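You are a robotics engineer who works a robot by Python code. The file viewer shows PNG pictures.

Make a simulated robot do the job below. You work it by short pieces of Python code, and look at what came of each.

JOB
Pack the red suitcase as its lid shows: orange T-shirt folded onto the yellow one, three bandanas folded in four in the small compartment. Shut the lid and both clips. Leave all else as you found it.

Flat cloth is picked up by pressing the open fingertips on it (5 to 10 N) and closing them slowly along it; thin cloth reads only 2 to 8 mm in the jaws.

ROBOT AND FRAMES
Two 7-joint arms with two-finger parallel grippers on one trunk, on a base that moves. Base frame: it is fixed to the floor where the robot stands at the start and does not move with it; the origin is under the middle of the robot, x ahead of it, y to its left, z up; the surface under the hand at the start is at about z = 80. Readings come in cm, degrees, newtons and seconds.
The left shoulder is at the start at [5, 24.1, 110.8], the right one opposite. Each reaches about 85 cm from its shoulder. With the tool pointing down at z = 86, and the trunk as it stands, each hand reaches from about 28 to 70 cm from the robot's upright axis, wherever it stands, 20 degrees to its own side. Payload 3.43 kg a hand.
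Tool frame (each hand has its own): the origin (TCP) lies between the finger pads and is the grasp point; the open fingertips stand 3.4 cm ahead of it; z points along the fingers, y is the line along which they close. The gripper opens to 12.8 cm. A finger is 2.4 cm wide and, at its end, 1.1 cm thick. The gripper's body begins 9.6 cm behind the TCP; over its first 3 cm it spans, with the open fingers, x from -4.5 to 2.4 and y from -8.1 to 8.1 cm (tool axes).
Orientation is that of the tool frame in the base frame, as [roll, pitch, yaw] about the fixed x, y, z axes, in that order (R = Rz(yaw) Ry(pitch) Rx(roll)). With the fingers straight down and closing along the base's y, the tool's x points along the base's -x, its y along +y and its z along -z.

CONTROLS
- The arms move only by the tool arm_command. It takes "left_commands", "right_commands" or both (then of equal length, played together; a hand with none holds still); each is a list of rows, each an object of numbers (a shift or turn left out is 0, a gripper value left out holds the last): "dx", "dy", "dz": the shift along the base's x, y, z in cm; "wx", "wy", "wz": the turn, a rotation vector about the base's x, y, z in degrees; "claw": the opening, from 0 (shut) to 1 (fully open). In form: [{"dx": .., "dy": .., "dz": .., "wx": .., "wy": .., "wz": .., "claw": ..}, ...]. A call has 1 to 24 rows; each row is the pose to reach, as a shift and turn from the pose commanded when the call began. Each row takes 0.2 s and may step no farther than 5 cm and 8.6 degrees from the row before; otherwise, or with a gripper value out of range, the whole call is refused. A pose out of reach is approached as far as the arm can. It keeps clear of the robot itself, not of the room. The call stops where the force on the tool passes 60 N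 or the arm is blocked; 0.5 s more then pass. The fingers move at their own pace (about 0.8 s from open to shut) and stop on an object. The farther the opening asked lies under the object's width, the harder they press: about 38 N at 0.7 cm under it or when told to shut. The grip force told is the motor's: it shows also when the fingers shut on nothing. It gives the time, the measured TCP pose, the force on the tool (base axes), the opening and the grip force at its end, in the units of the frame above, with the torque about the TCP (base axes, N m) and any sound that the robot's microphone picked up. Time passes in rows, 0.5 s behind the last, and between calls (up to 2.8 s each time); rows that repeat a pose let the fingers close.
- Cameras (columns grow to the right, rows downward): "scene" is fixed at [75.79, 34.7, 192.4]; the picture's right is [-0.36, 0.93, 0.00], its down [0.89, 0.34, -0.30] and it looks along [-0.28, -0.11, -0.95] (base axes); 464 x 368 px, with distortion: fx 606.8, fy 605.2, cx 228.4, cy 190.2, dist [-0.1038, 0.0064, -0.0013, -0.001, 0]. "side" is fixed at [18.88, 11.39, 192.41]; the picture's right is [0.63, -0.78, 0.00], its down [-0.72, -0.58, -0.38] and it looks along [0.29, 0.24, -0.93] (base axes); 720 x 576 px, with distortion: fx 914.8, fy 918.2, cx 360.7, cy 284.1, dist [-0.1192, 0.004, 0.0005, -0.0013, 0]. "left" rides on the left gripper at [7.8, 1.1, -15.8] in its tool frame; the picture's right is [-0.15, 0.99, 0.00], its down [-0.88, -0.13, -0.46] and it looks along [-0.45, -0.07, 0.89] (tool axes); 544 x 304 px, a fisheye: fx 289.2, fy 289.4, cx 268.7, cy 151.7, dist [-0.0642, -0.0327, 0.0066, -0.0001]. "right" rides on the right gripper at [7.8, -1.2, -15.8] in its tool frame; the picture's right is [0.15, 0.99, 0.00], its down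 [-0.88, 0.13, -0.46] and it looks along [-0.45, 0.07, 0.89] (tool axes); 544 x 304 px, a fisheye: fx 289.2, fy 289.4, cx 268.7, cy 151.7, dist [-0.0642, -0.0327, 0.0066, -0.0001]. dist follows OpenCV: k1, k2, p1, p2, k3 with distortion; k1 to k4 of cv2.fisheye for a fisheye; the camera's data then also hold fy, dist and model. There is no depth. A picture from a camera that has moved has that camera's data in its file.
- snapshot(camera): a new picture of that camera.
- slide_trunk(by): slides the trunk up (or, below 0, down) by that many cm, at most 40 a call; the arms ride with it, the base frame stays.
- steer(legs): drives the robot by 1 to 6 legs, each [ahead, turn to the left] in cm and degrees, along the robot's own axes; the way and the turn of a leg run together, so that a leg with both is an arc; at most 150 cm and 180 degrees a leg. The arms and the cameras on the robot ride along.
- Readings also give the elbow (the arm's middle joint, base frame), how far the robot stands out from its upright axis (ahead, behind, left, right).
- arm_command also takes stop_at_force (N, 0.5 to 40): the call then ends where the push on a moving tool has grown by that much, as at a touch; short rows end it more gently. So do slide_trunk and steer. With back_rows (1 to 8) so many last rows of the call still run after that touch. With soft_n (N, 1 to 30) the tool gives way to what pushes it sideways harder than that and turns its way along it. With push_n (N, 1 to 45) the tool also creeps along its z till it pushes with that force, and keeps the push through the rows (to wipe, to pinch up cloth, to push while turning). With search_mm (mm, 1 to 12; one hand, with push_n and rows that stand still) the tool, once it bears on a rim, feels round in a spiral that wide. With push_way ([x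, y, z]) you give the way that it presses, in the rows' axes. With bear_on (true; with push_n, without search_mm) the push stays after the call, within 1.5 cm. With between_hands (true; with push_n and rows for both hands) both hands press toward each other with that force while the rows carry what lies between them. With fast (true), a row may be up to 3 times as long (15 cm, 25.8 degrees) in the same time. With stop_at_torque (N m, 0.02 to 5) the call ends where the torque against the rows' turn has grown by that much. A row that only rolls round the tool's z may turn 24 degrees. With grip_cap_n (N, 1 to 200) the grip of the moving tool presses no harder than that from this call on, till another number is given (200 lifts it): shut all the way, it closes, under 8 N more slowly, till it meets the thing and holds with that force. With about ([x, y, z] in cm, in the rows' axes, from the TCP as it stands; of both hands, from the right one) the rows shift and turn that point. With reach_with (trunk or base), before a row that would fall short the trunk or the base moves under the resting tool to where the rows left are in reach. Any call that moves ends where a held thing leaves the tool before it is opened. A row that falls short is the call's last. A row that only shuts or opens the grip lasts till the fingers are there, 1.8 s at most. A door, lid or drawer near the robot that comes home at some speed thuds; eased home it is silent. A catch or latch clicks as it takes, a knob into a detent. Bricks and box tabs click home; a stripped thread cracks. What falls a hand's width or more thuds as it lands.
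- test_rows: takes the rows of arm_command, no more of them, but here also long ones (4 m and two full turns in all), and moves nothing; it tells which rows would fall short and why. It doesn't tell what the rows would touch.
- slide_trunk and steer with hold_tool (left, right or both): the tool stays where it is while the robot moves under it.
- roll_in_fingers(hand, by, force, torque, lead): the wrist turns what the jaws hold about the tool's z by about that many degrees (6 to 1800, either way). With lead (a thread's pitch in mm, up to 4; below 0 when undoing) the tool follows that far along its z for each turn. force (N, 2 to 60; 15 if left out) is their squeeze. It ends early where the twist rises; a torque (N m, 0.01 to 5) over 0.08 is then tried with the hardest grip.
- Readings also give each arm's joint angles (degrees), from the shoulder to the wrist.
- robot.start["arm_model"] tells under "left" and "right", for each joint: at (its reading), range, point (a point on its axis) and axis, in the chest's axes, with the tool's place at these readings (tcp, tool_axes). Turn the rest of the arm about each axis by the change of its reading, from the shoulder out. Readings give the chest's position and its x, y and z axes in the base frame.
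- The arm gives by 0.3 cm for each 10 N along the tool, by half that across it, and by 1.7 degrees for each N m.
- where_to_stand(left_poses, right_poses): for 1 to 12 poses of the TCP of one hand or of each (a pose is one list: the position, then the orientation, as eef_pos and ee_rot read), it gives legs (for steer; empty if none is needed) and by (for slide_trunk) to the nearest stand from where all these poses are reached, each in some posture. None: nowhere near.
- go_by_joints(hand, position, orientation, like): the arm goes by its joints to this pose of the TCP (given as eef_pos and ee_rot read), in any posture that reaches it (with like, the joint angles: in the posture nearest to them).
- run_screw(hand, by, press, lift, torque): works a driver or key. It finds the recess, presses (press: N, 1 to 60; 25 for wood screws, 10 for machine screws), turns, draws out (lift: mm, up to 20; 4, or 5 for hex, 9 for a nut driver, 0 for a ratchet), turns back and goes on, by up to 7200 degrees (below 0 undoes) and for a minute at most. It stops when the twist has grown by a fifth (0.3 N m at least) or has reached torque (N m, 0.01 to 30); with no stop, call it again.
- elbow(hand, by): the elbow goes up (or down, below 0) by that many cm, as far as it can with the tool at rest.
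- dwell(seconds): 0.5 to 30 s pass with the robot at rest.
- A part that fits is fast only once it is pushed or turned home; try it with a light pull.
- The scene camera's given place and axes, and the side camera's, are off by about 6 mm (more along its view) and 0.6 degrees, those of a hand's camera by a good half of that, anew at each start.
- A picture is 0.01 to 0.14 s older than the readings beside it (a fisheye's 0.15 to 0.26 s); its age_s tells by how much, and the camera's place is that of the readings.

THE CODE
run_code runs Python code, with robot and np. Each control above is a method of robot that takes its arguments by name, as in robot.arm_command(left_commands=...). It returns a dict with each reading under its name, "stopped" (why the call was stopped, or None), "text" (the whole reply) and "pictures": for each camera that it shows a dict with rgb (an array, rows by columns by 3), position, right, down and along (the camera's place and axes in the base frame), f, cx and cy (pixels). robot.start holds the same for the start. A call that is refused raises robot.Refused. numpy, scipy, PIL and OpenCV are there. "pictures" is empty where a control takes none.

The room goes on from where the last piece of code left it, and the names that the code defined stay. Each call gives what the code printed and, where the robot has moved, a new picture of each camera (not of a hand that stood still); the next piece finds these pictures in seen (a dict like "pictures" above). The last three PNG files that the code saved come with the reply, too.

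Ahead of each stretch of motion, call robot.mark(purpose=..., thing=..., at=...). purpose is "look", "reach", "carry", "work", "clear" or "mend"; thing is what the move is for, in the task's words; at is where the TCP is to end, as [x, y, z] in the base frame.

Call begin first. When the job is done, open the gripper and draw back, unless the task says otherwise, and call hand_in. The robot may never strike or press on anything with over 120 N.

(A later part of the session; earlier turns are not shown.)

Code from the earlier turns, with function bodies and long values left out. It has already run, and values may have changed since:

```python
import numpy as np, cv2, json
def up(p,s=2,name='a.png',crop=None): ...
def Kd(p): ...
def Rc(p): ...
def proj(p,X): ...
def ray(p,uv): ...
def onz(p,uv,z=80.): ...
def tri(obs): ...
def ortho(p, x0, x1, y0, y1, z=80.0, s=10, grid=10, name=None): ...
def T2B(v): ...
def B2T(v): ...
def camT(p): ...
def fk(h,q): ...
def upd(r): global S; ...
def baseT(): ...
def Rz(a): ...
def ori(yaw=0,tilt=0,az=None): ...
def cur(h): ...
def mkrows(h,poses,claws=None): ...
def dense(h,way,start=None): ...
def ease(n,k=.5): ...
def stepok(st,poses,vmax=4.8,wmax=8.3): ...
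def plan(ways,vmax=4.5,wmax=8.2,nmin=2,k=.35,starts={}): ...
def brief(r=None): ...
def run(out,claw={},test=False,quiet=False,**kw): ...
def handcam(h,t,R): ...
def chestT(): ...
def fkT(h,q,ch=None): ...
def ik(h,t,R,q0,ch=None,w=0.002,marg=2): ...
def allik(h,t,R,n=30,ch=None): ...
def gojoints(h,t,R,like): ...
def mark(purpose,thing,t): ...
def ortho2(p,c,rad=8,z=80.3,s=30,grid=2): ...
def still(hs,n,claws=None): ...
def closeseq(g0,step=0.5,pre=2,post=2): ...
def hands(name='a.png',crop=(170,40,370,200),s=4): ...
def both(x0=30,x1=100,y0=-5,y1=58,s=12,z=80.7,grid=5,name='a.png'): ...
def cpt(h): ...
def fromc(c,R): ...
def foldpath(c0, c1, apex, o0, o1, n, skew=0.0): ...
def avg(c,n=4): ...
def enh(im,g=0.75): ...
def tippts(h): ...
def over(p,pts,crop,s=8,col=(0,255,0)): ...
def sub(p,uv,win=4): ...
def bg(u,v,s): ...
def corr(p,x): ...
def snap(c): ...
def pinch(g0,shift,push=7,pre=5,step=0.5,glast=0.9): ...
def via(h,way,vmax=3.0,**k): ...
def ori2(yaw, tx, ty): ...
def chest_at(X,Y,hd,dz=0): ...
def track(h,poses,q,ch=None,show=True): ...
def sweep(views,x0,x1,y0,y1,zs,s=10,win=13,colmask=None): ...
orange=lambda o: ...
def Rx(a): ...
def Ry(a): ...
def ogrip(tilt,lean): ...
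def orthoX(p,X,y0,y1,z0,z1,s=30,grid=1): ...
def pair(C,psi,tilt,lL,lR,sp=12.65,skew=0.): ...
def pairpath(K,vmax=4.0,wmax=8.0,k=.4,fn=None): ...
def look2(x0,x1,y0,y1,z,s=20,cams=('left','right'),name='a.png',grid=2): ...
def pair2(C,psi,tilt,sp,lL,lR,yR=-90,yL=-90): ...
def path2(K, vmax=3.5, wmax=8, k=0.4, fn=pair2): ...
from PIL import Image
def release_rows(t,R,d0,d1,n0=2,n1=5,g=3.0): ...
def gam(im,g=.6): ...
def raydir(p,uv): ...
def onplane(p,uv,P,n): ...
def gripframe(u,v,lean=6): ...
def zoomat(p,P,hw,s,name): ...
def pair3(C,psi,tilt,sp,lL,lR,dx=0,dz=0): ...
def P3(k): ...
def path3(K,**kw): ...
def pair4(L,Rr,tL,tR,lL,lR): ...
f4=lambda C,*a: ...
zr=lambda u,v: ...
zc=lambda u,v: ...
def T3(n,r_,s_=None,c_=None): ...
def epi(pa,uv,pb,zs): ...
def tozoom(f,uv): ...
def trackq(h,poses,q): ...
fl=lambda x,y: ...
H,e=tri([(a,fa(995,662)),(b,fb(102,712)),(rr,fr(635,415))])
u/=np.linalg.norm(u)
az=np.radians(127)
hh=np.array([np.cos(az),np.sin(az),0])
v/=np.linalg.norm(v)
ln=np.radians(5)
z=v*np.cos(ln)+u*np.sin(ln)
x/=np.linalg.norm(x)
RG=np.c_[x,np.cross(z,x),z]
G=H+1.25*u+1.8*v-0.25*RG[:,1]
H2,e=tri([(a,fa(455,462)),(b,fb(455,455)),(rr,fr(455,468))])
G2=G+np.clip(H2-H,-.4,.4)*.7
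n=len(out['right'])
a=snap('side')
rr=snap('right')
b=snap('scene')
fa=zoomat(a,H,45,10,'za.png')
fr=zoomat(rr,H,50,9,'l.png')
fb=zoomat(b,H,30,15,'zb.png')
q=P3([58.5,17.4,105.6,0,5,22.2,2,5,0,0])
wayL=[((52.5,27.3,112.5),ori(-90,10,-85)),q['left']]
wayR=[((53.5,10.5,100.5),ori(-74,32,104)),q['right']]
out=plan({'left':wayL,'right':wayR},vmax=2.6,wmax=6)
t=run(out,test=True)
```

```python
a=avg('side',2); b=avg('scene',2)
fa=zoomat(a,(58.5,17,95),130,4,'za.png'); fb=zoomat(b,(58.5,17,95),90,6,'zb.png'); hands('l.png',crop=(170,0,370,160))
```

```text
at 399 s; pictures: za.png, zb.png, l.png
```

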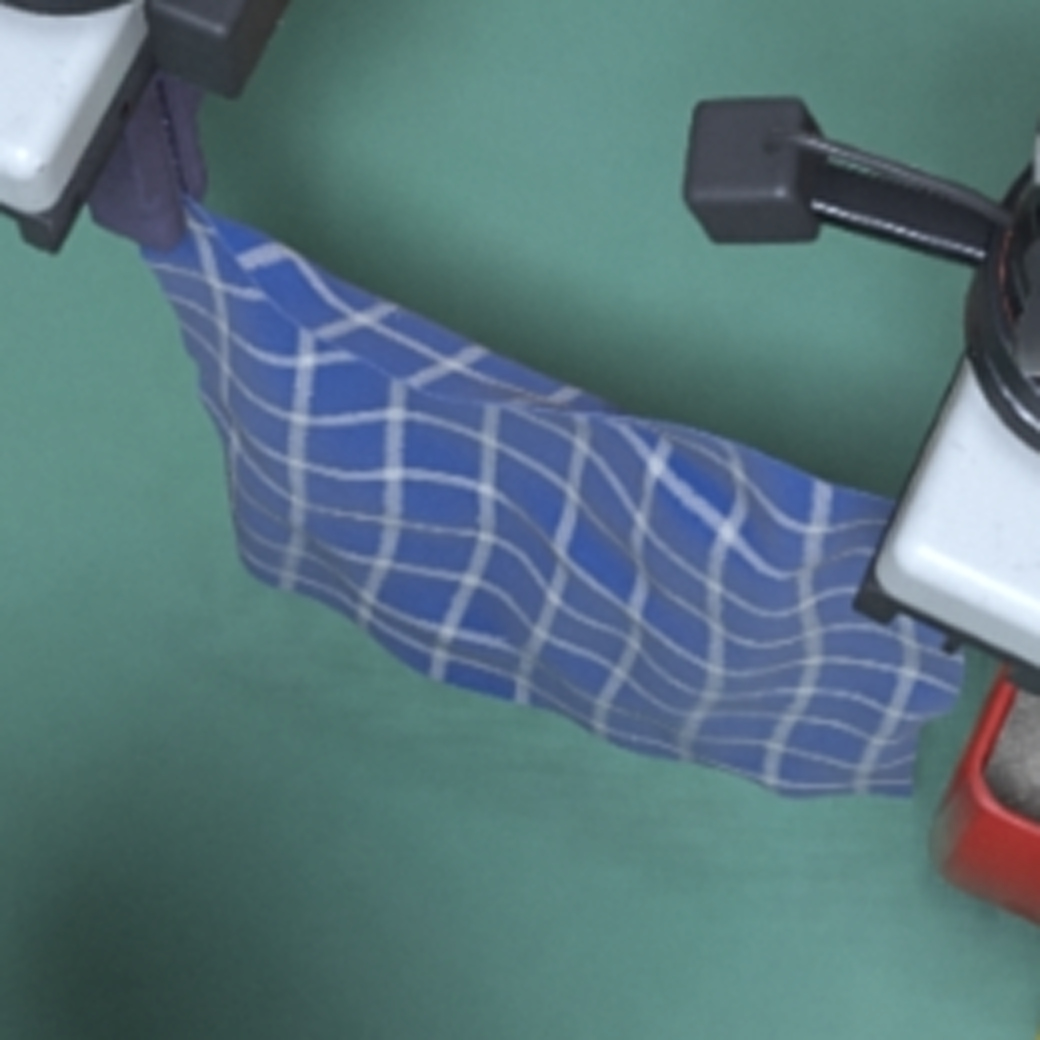

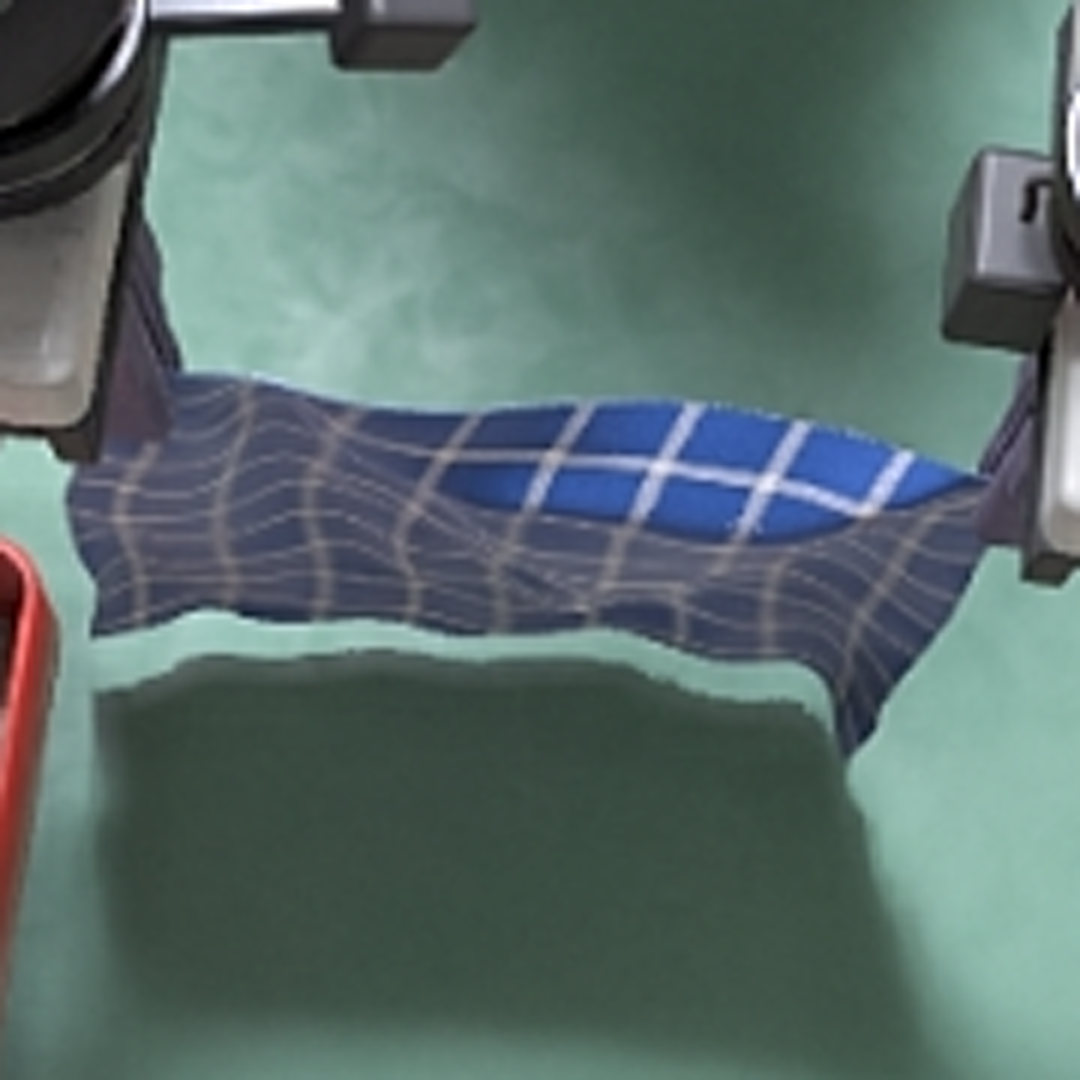

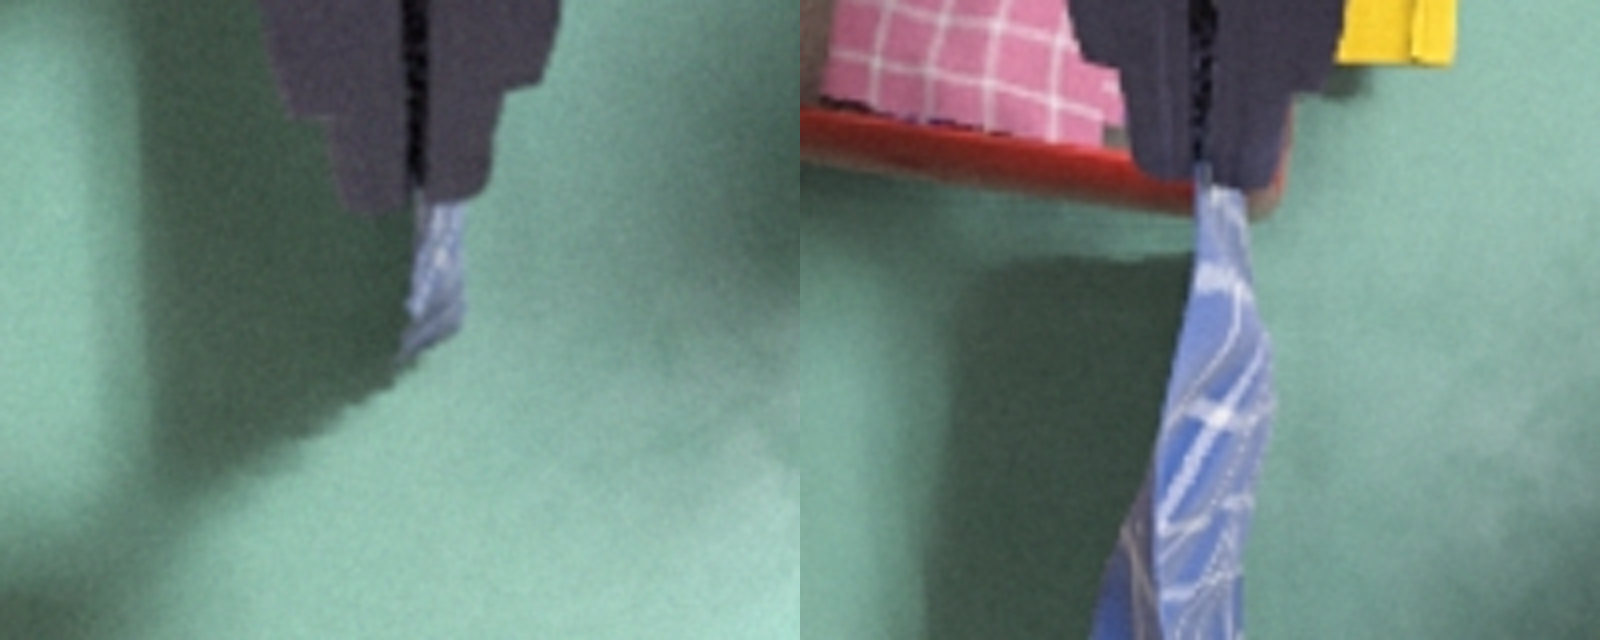

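```python
K=[[58.5,17.4,105.6,0,5,22.3,2,5,0,0],[57.6,17.6,103.4,0,5,23.1,2,5,0,0],[54,17.6,101.3,0,3,23.25,2,5,0,0]]
out=path3(K,vmax=1.8)
t=run(out,test=True)
if 'every row' in t['text']:
    mark('work','lay the lower half of the blue bandana',(40,17.5,90)); r=run(out)
a=snap('side'); b=snap('scene')
fa=zoomat(a,(56,17,92),130,4,'za.png'); fb=zoomat(b,(56,17,92),90,6,'zb.png')
```

```text
5 rows: every row is in reach
stopped: None | t 400.9
left tip [ 53.93  29.23 101.31] tilt 4 az -35 y [1.   0.   0.06] F [ 0.2 -0.1 -0.3] gap 0.16 grip 37.0 q [128.7, 52.2, -105.0, 108.4, 115.3, -94.5, -28.9]
right tip [ 53.94   6.   101.32] tilt 6 az 59 y [ 1.   -0.    0.05] F [ 1.5 -1.1  1.1] gap 0.16 grip 37.8 q [126.5, 13.6, -105.4, 87.3, -54.7, 81.0, -28.4]
left joints allow a turn about the tool's z of: [140.0, -210.0] | right joints allow a turn about the tool's z of: [230.0, -150.0]
at 401 s; pictures: scene, right, left, side, za.png, zb.png
```

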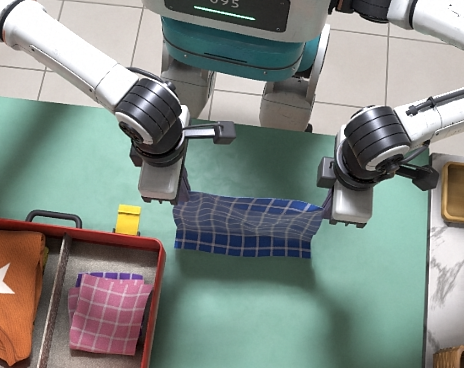

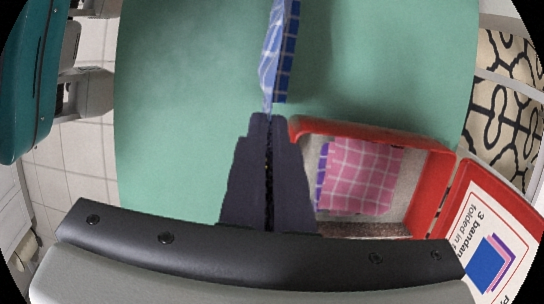

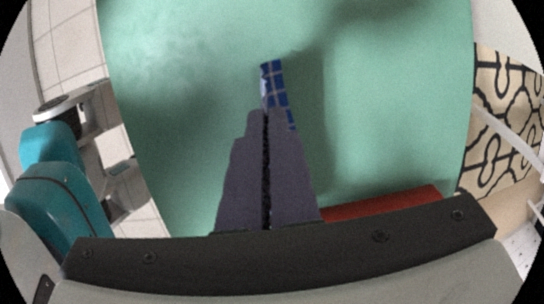

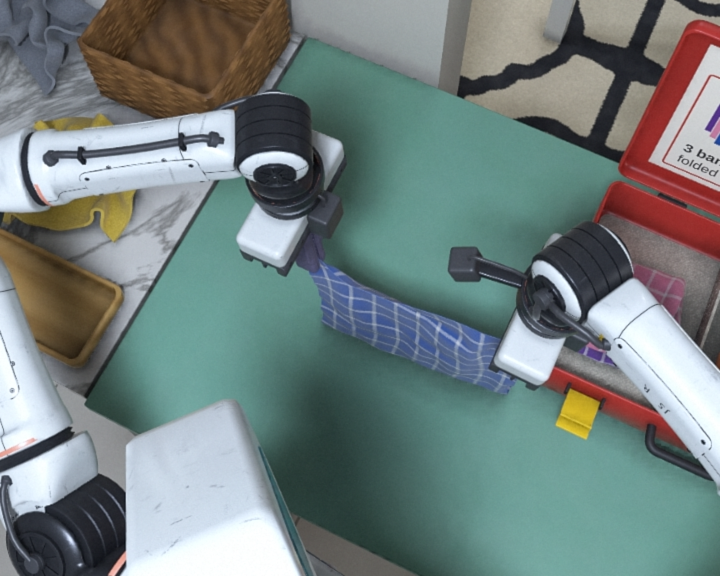

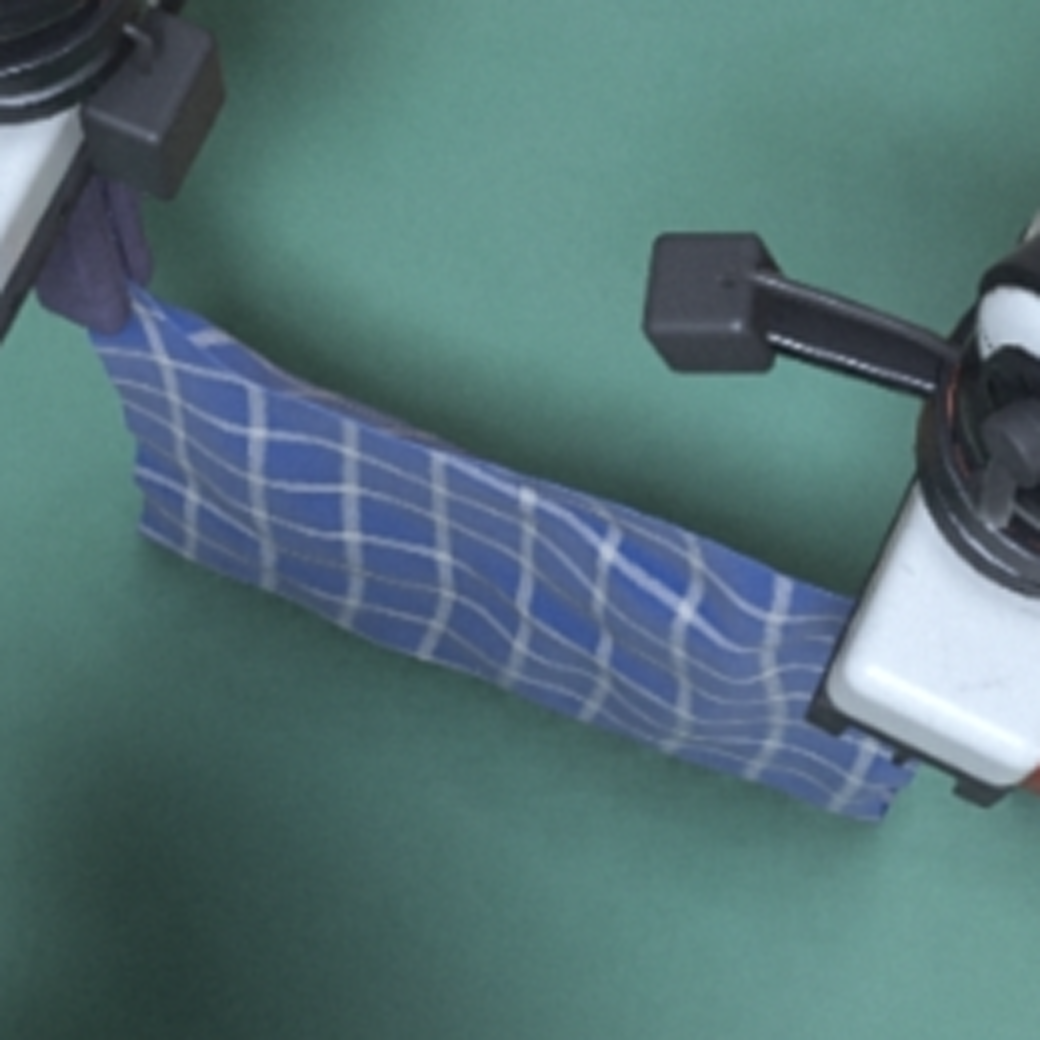

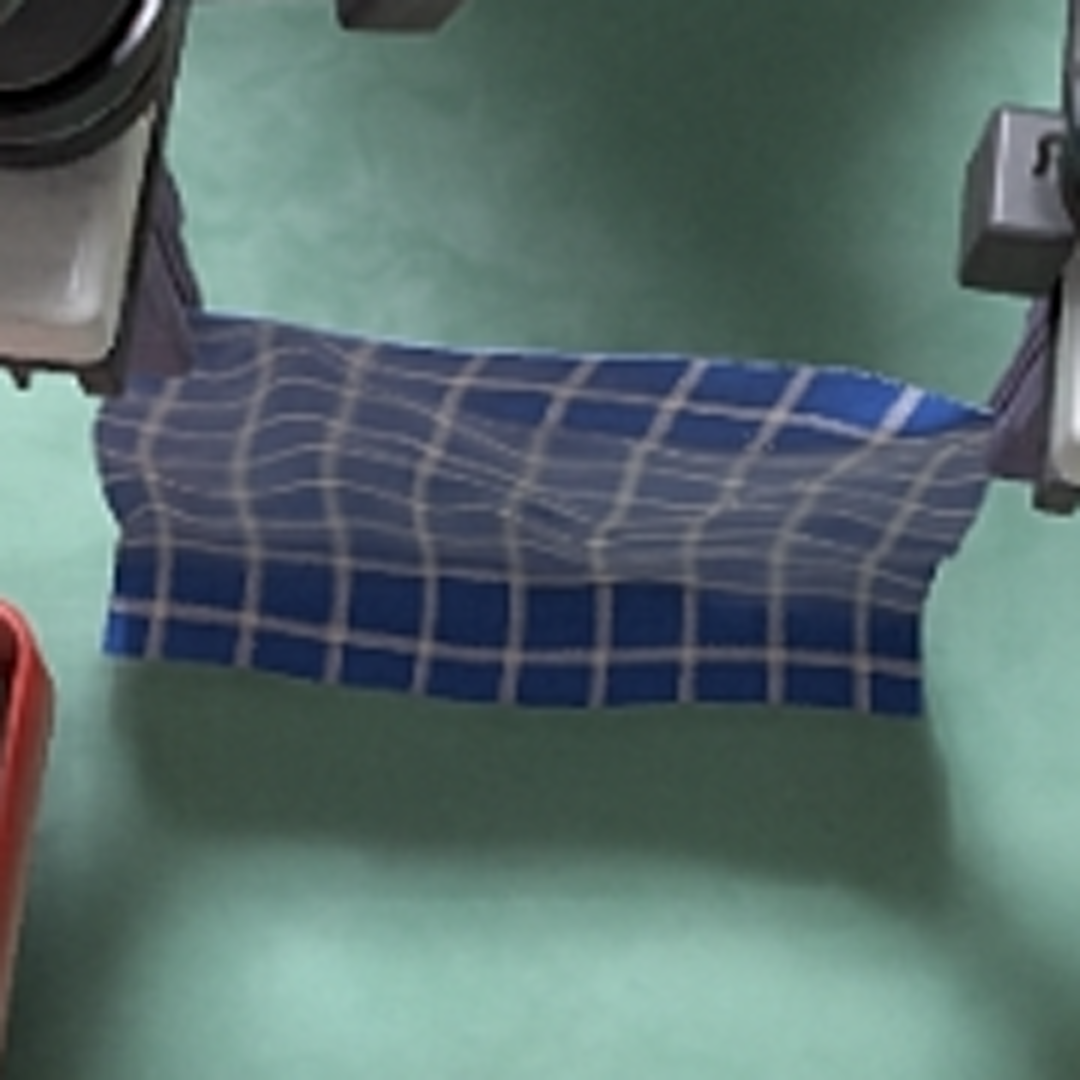

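```python
print(onz(b,fb(103,652),80.25),onz(b,fb(922,716),80.25))
K=[[54,17.6,101.3,0,3,23.25,2,5,0,0],[47,17.6,95.7,0,-3,23.6,2,5,0,0],[40,17.6,90.3,0,-8,23.6,2,5,0,0]]
out=path3(K,vmax=2.2)
t=run(out,test=True)
if 'every row' in t['text']: r=run(out)
a,b=both(30,66,0,36,s=22,z=80.3,grid=2)
```

```text
[58.22620256  3.72163122 80.25      ] [57.0829025  29.49795698 80.25      ]
10 rows: every row is in reach
stopped: None | t 404.1
left tip [40.02 29.33 90.32] tilt 8 az -167 y [ 0.99  0.   -0.14] F [-0.2 -1.5 -0.7] gap 0.16 grip 38.0 q [122.9, 62.0, -111.4, 135.0, 114.8, -85.6, -14.6]
right tip [40.04  5.77 90.26] tilt 9 az 151 y [ 0.99 -0.   -0.14] F [-0.6 -1.6 -0.5] gap 0.16 grip 37.7 q [121.7, 17.7, -109.5, 114.4, -55.4, 67.7, -12.2]
left joints allow a turn about the tool's z of: [160.0, -190.0] | right joints allow a turn about the tool's z of: [240.0, -170.0]
at 404 s; pictures: scene, right, left, side, a.png
```

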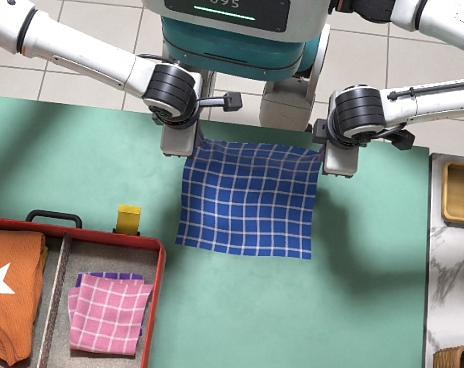

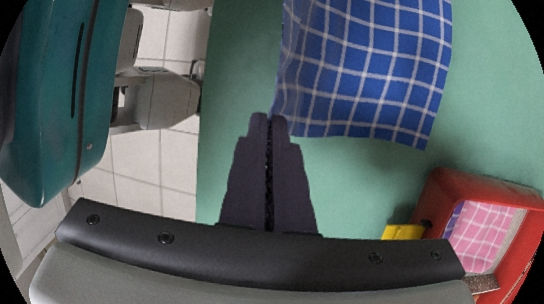

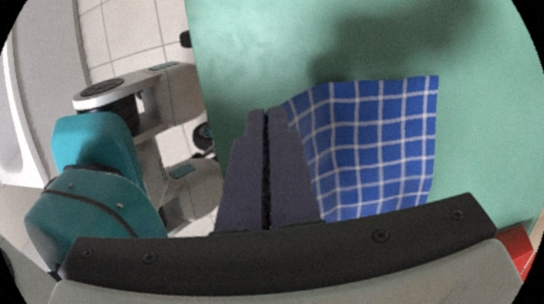

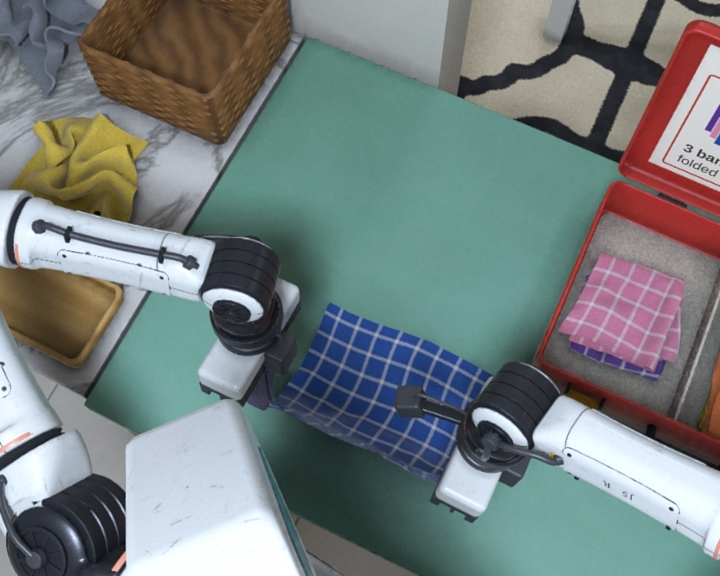

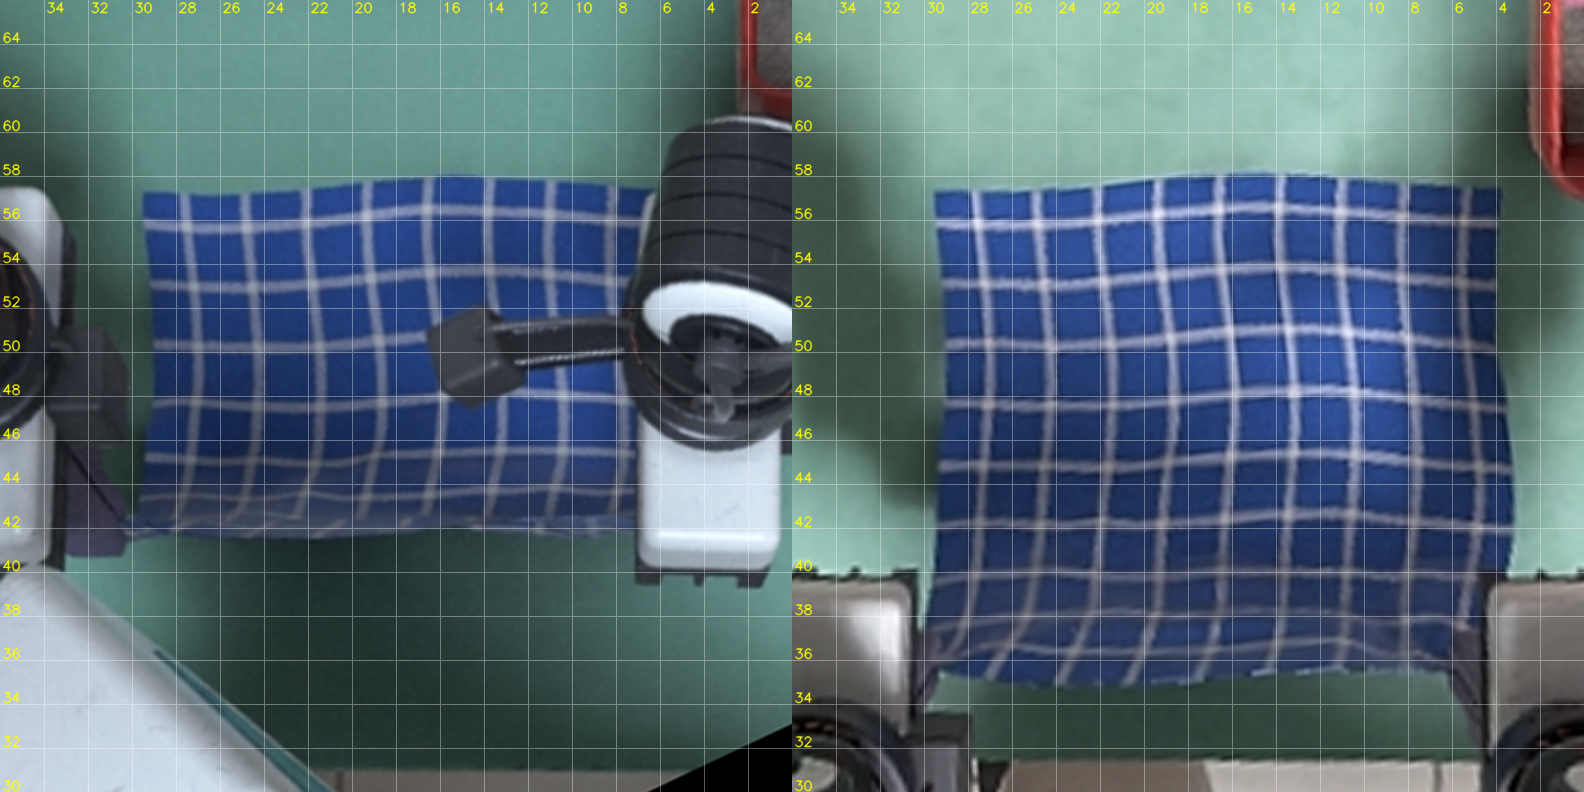

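```python
K=[[40,29.35,90.3,40,5.8,90.3,-8,-8,2,5],[45,28.9,90.9,45,5.4,90.9,-9,-9,2,4],[50.2,28.6,88.5,50.2,5.2,88.5,-13,-12,2,3],[53.6,28.45,84.6,53.6,5.1,84.6,-18,-16,1,1],[54.9,28.4,81.5,54.9,5.05,81.5,-22,-19,0,0]]
out=path2(K,vmax=2.2,fn=f4)
t=run(out,test=True)
if 'every row' in t['text']:
    mark('work','fold the blue bandana in half',(54.9,28.4,81.5)); r=run(out)
a,b=both(38,66,0,34,s=22,z=80.5,grid=2); hands('l.png',crop=(150,20,390,180),s=4)
```

```text
12 rows: every row is in reach
stopped: None | t 407.4
left tip [54.88 28.48 81.42] tilt 21 az 180 y [ 0.93 -0.   -0.36] F [-0.5  0.3  1.6] gap 0.16 grip 38.0 q [101.2, 38.8, -115.0, 85.9, 116.6, -87.4, -43.2]
right tip [54.88  5.1  81.52] tilt 19 az 179 y [ 0.95 -0.   -0.32] F [-1.8 -1.4  1. ] gap 0.16 grip 38.1 q [99.0, 0.8, -114.3, 61.8, -55.7, 85.7, -42.6]
left joints allow a turn about the tool's z of: [130.0, -220.0] | right joints allow a turn about the tool's z of: [230.0, -130.0]
at 407 s; pictures: scene, right, left, side, a.png, l.png
```

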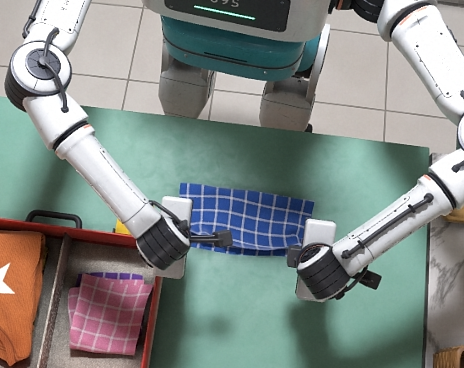

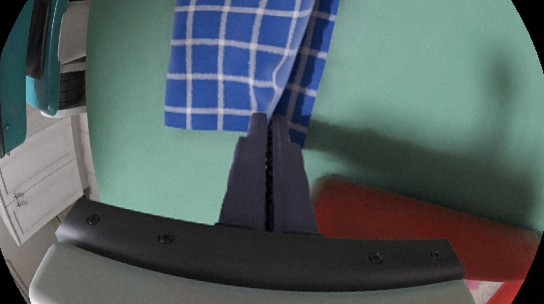

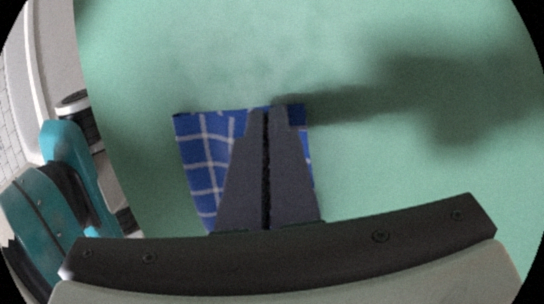

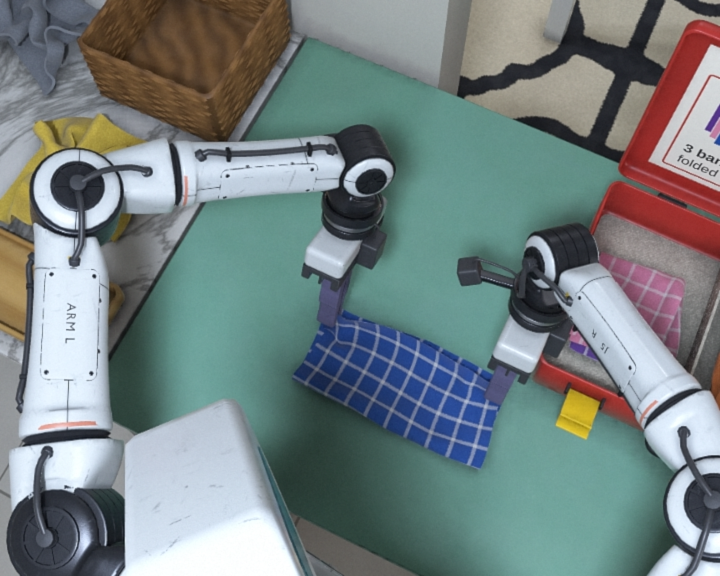

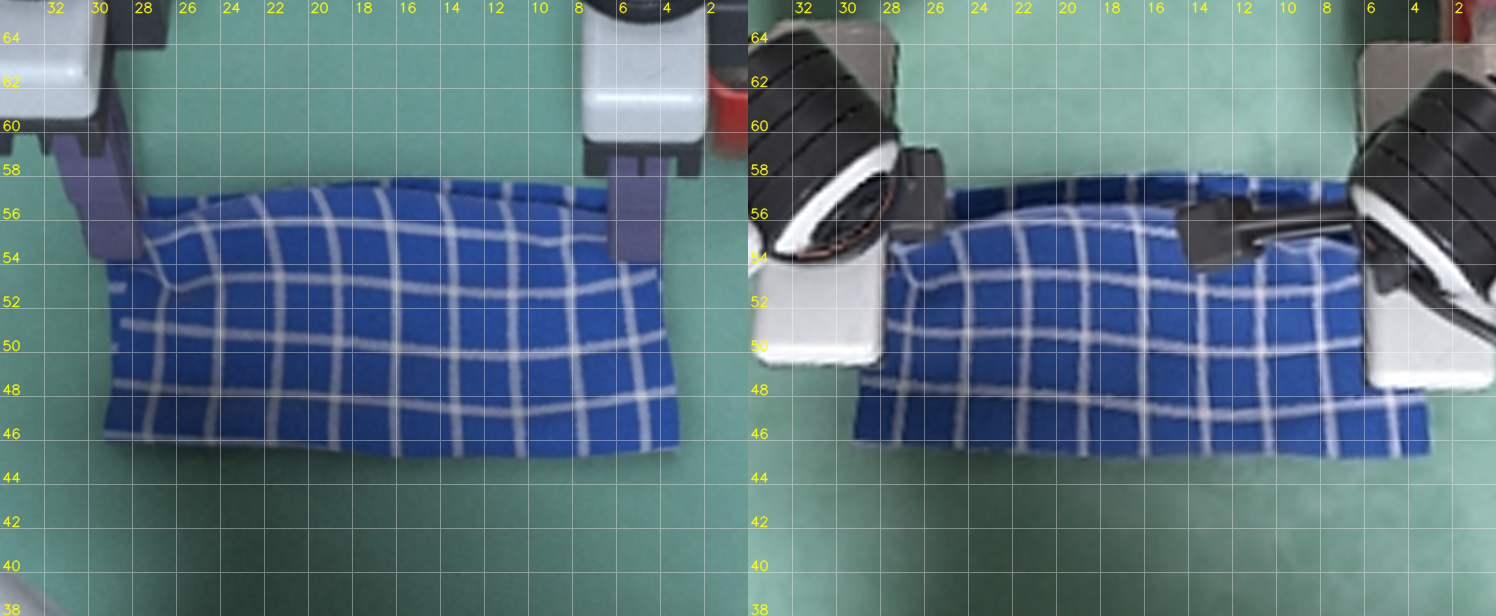

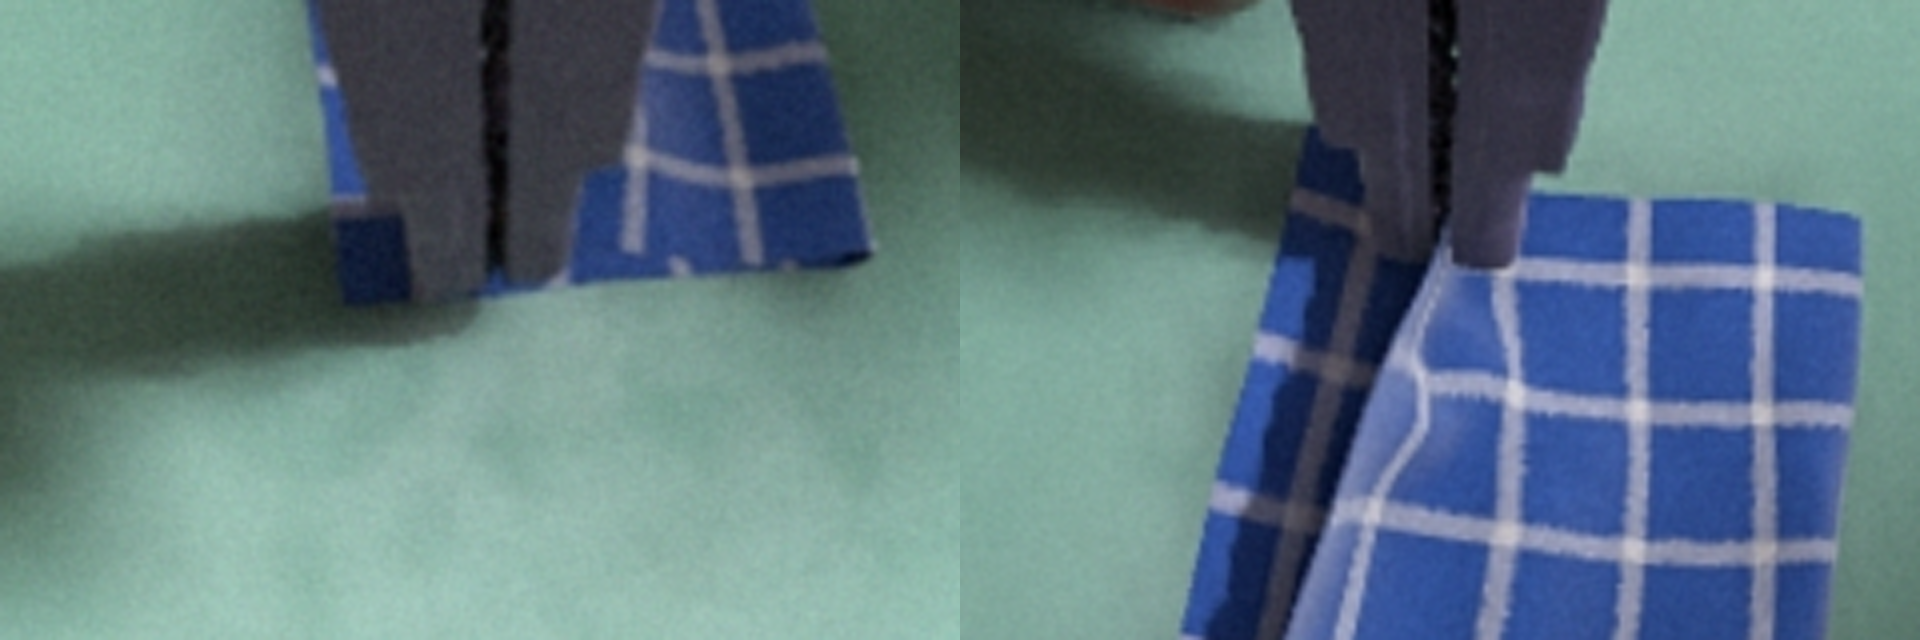

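```python
tL,RL_=cur('left'); tR,RR_=cur('right')
out={'left':[(tL+np.array([.25*i,0,-.1*min(i,2)]),RL_) for i in range(1,5)],'right':[(tR+np.array([.25*i,.08*i,-.15*min(i,2)]),RR_) for i in range(1,5)]}
mark('clear','blue bandana',(56,28.5,86))
r=run(out,claw={h:[1.2/12.8,2.2/12.8,3.0/12.8,3.0/12.8] for h in out},quiet=True)
tL,RL_=cur('left'); tR,RR_=cur('right')
out=plan({'left':[(tL+[1.8,.3,4],RL_),((54,38,95),ori(-90,12,-90))],'right':[(tR+[1.0,.6,4.2],Ry(-4)@RR_),((53.5,11,90),ori(-45,8,150)),((51.5,16.3,87),ori(0,4,90))]},vmax=3.2,wmax=8)
t=run(out,test=True)
if 'every row' in t['text']:
    n=len(out['right']); mark('reach','middle of the blue bandana',(51.5,16.3,80.7))
    r=run(out,claw={'right':[3/12.8]*4+list(np.linspace(3,6.5,n-4)/12.8)})
a,b=both(38,66,0,34,s=22,z=80.6,grid=2)
```

```text
15 rows: every row is in reach
stopped: None | t 412.1
left tip [53.92 38.01 95.03] tilt 12 az -89 y [1.   0.01 0.  ] F [-0.2 -0.9 -0.8] gap 2.97 grip 0.0 q [122.3, 73.0, -107.8, 109.0, 111.7, -91.3, -46.9]
right tip [51.52 16.32 87.02] tilt 4 az 89 y [-0.    1.    0.08] F [ 0.8 -2.   1.4] gap 6.48 grip 0.0 q [105.5, -2.2, -101.8, 83.6, -71.9, 75.6, -103.9]
left joints allow a turn about the tool's z of: [120.0, -220.0] | right joints allow a turn about the tool's z of: [230.0, -70.0]
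at 412 s; pictures: scene, right, left, side, a.png
```

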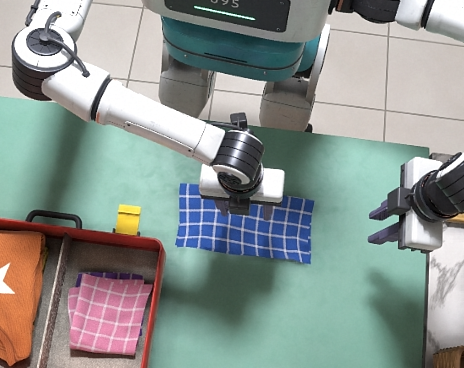

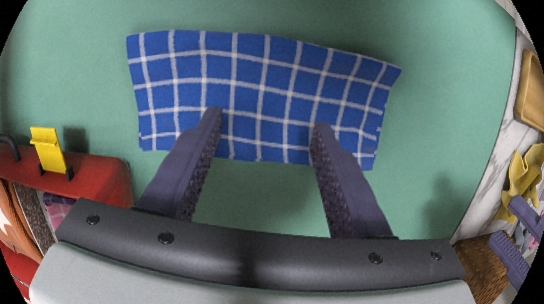

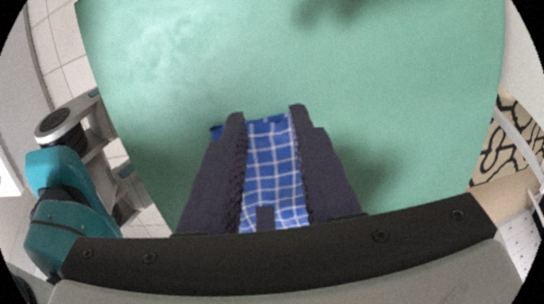

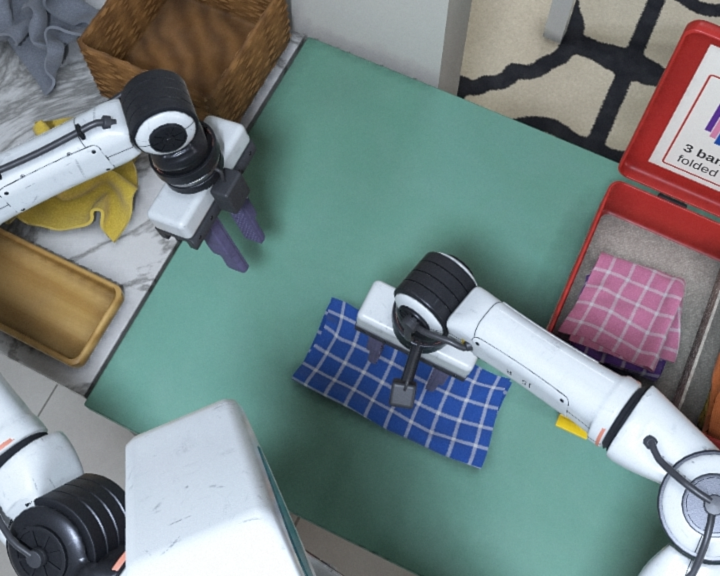

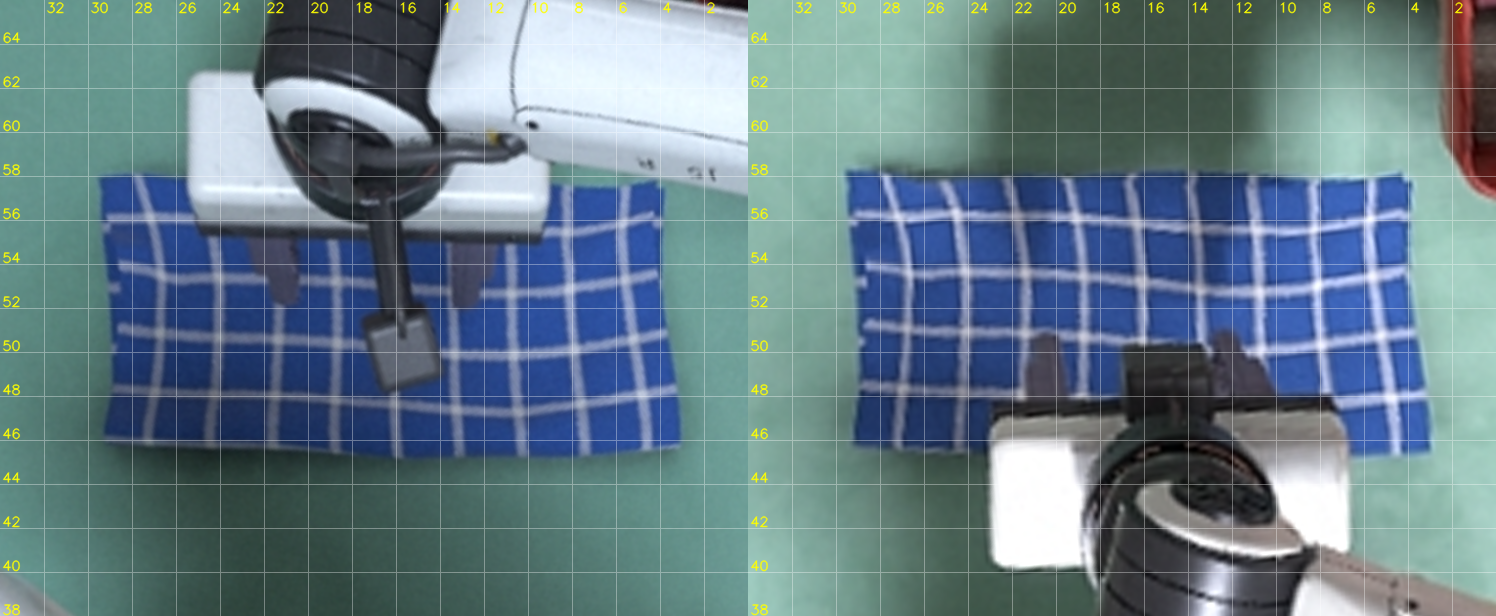

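```python
out=plan({'right':[((51.7,16.35,80.65),ori(0,0))]},vmax=2.2,wmax=4,nmin=4)
t=run(out,test=True)
if 'every row' in t['text']:
    r=run(out); r=pinch({'right':6.5},{},push=7,pre=4)
hands('l.png',crop=(150,20,390,180),s=4)
```

```text
4 rows: every row is in reach
stopped: None | t 413.4
left tip [53.92 38.   95.  ] tilt 12 az -90 y [1.   0.01 0.  ] F [-0.2 -1.  -1. ] gap 2.97 grip 0.1 q [122.3, 72.8, -107.8, 108.8, 111.8, -91.4, -46.9]
right tip [51.67 16.32 80.62] tilt 0 az -71 y [-0.    1.   -0.01] F [-0.6 -0.1  0. ] gap 6.48 grip 0.1 q [100.2, -7.6, -107.5, 79.1, -76.2, 74.1, -103.2]
right joints allow a turn about the tool's z of: [200.0, -70.0]
stopped: None | t 422.3
left tip [53.87 38.   95.04] tilt 12 az -90 y [1.   0.01 0.  ] F [ 0.2 -2.2 -0.8] gap 2.97 grip 0.0 q [122.3, 72.8, -107.8, 108.8, 111.8, -91.4, -46.9]
right tip [51.71 16.41 80.19] tilt 0 az 90 y [0. 1. 0.] F [-1.4 -0.3  7.7] gap 0.26 grip 17.0 q [99.4, -7.5, -107.6, 78.8, -76.6, 73.6, -103.1]
right joints allow a turn about the tool's z of: [220.0, -70.0]
at 422 s; pictures: scene, right, side, l.png
```

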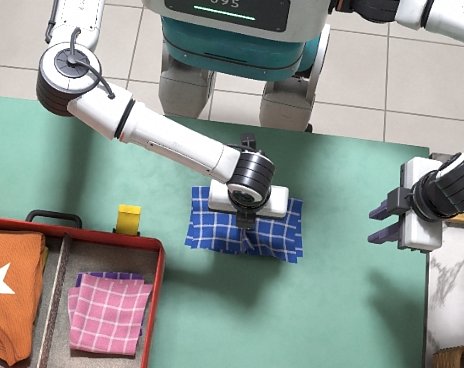

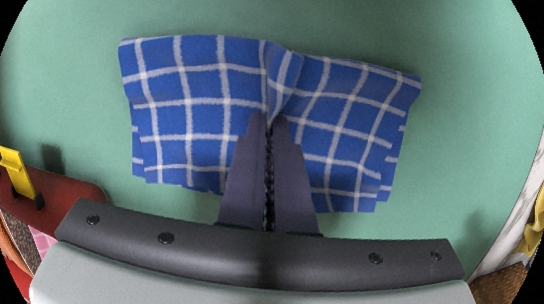

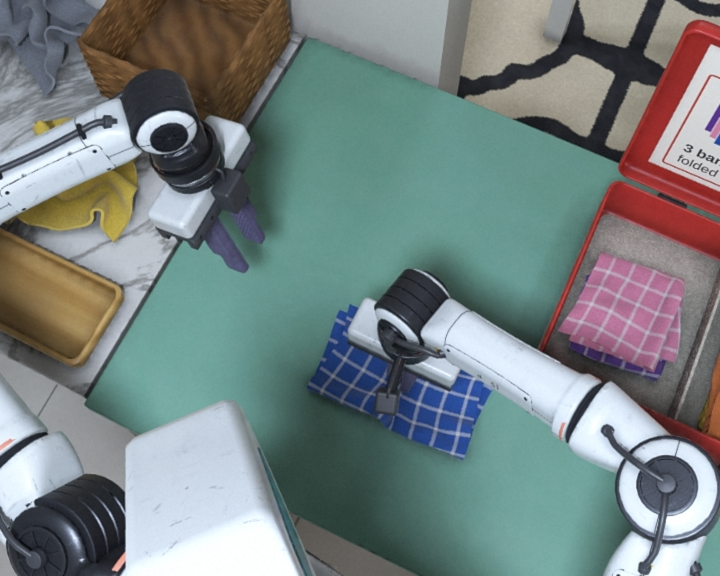

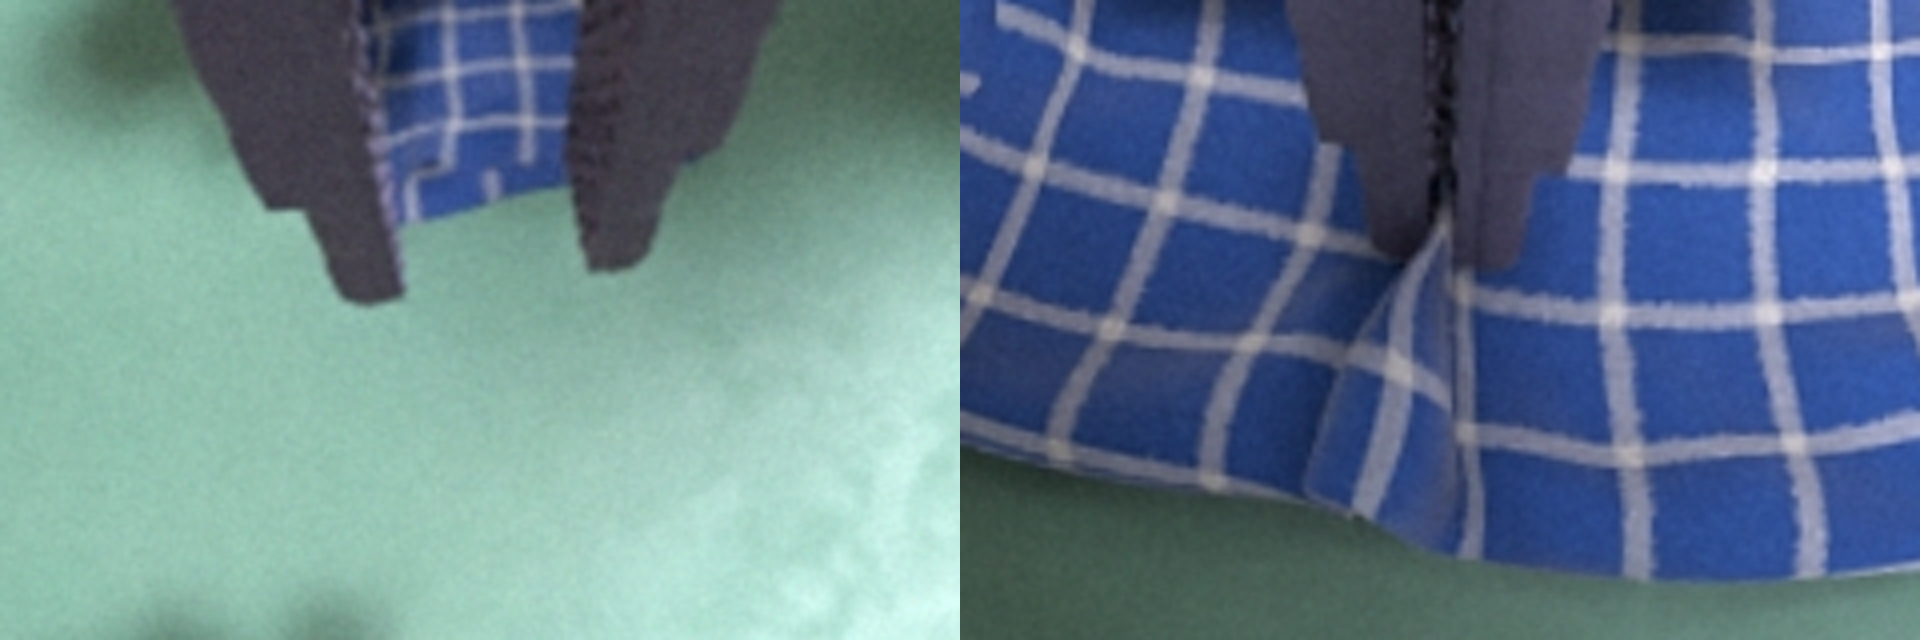

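```python
a,b=both(40,64,0,34,s=24,z=80.5,grid=2)
rr=avg('right',3); Image.fromarray(ortho(rr,42,62,2,31,z=80.5,s=36,grid=2)).save('l.png')
```

```text
at 422 s; pictures: a.png, l.png
```

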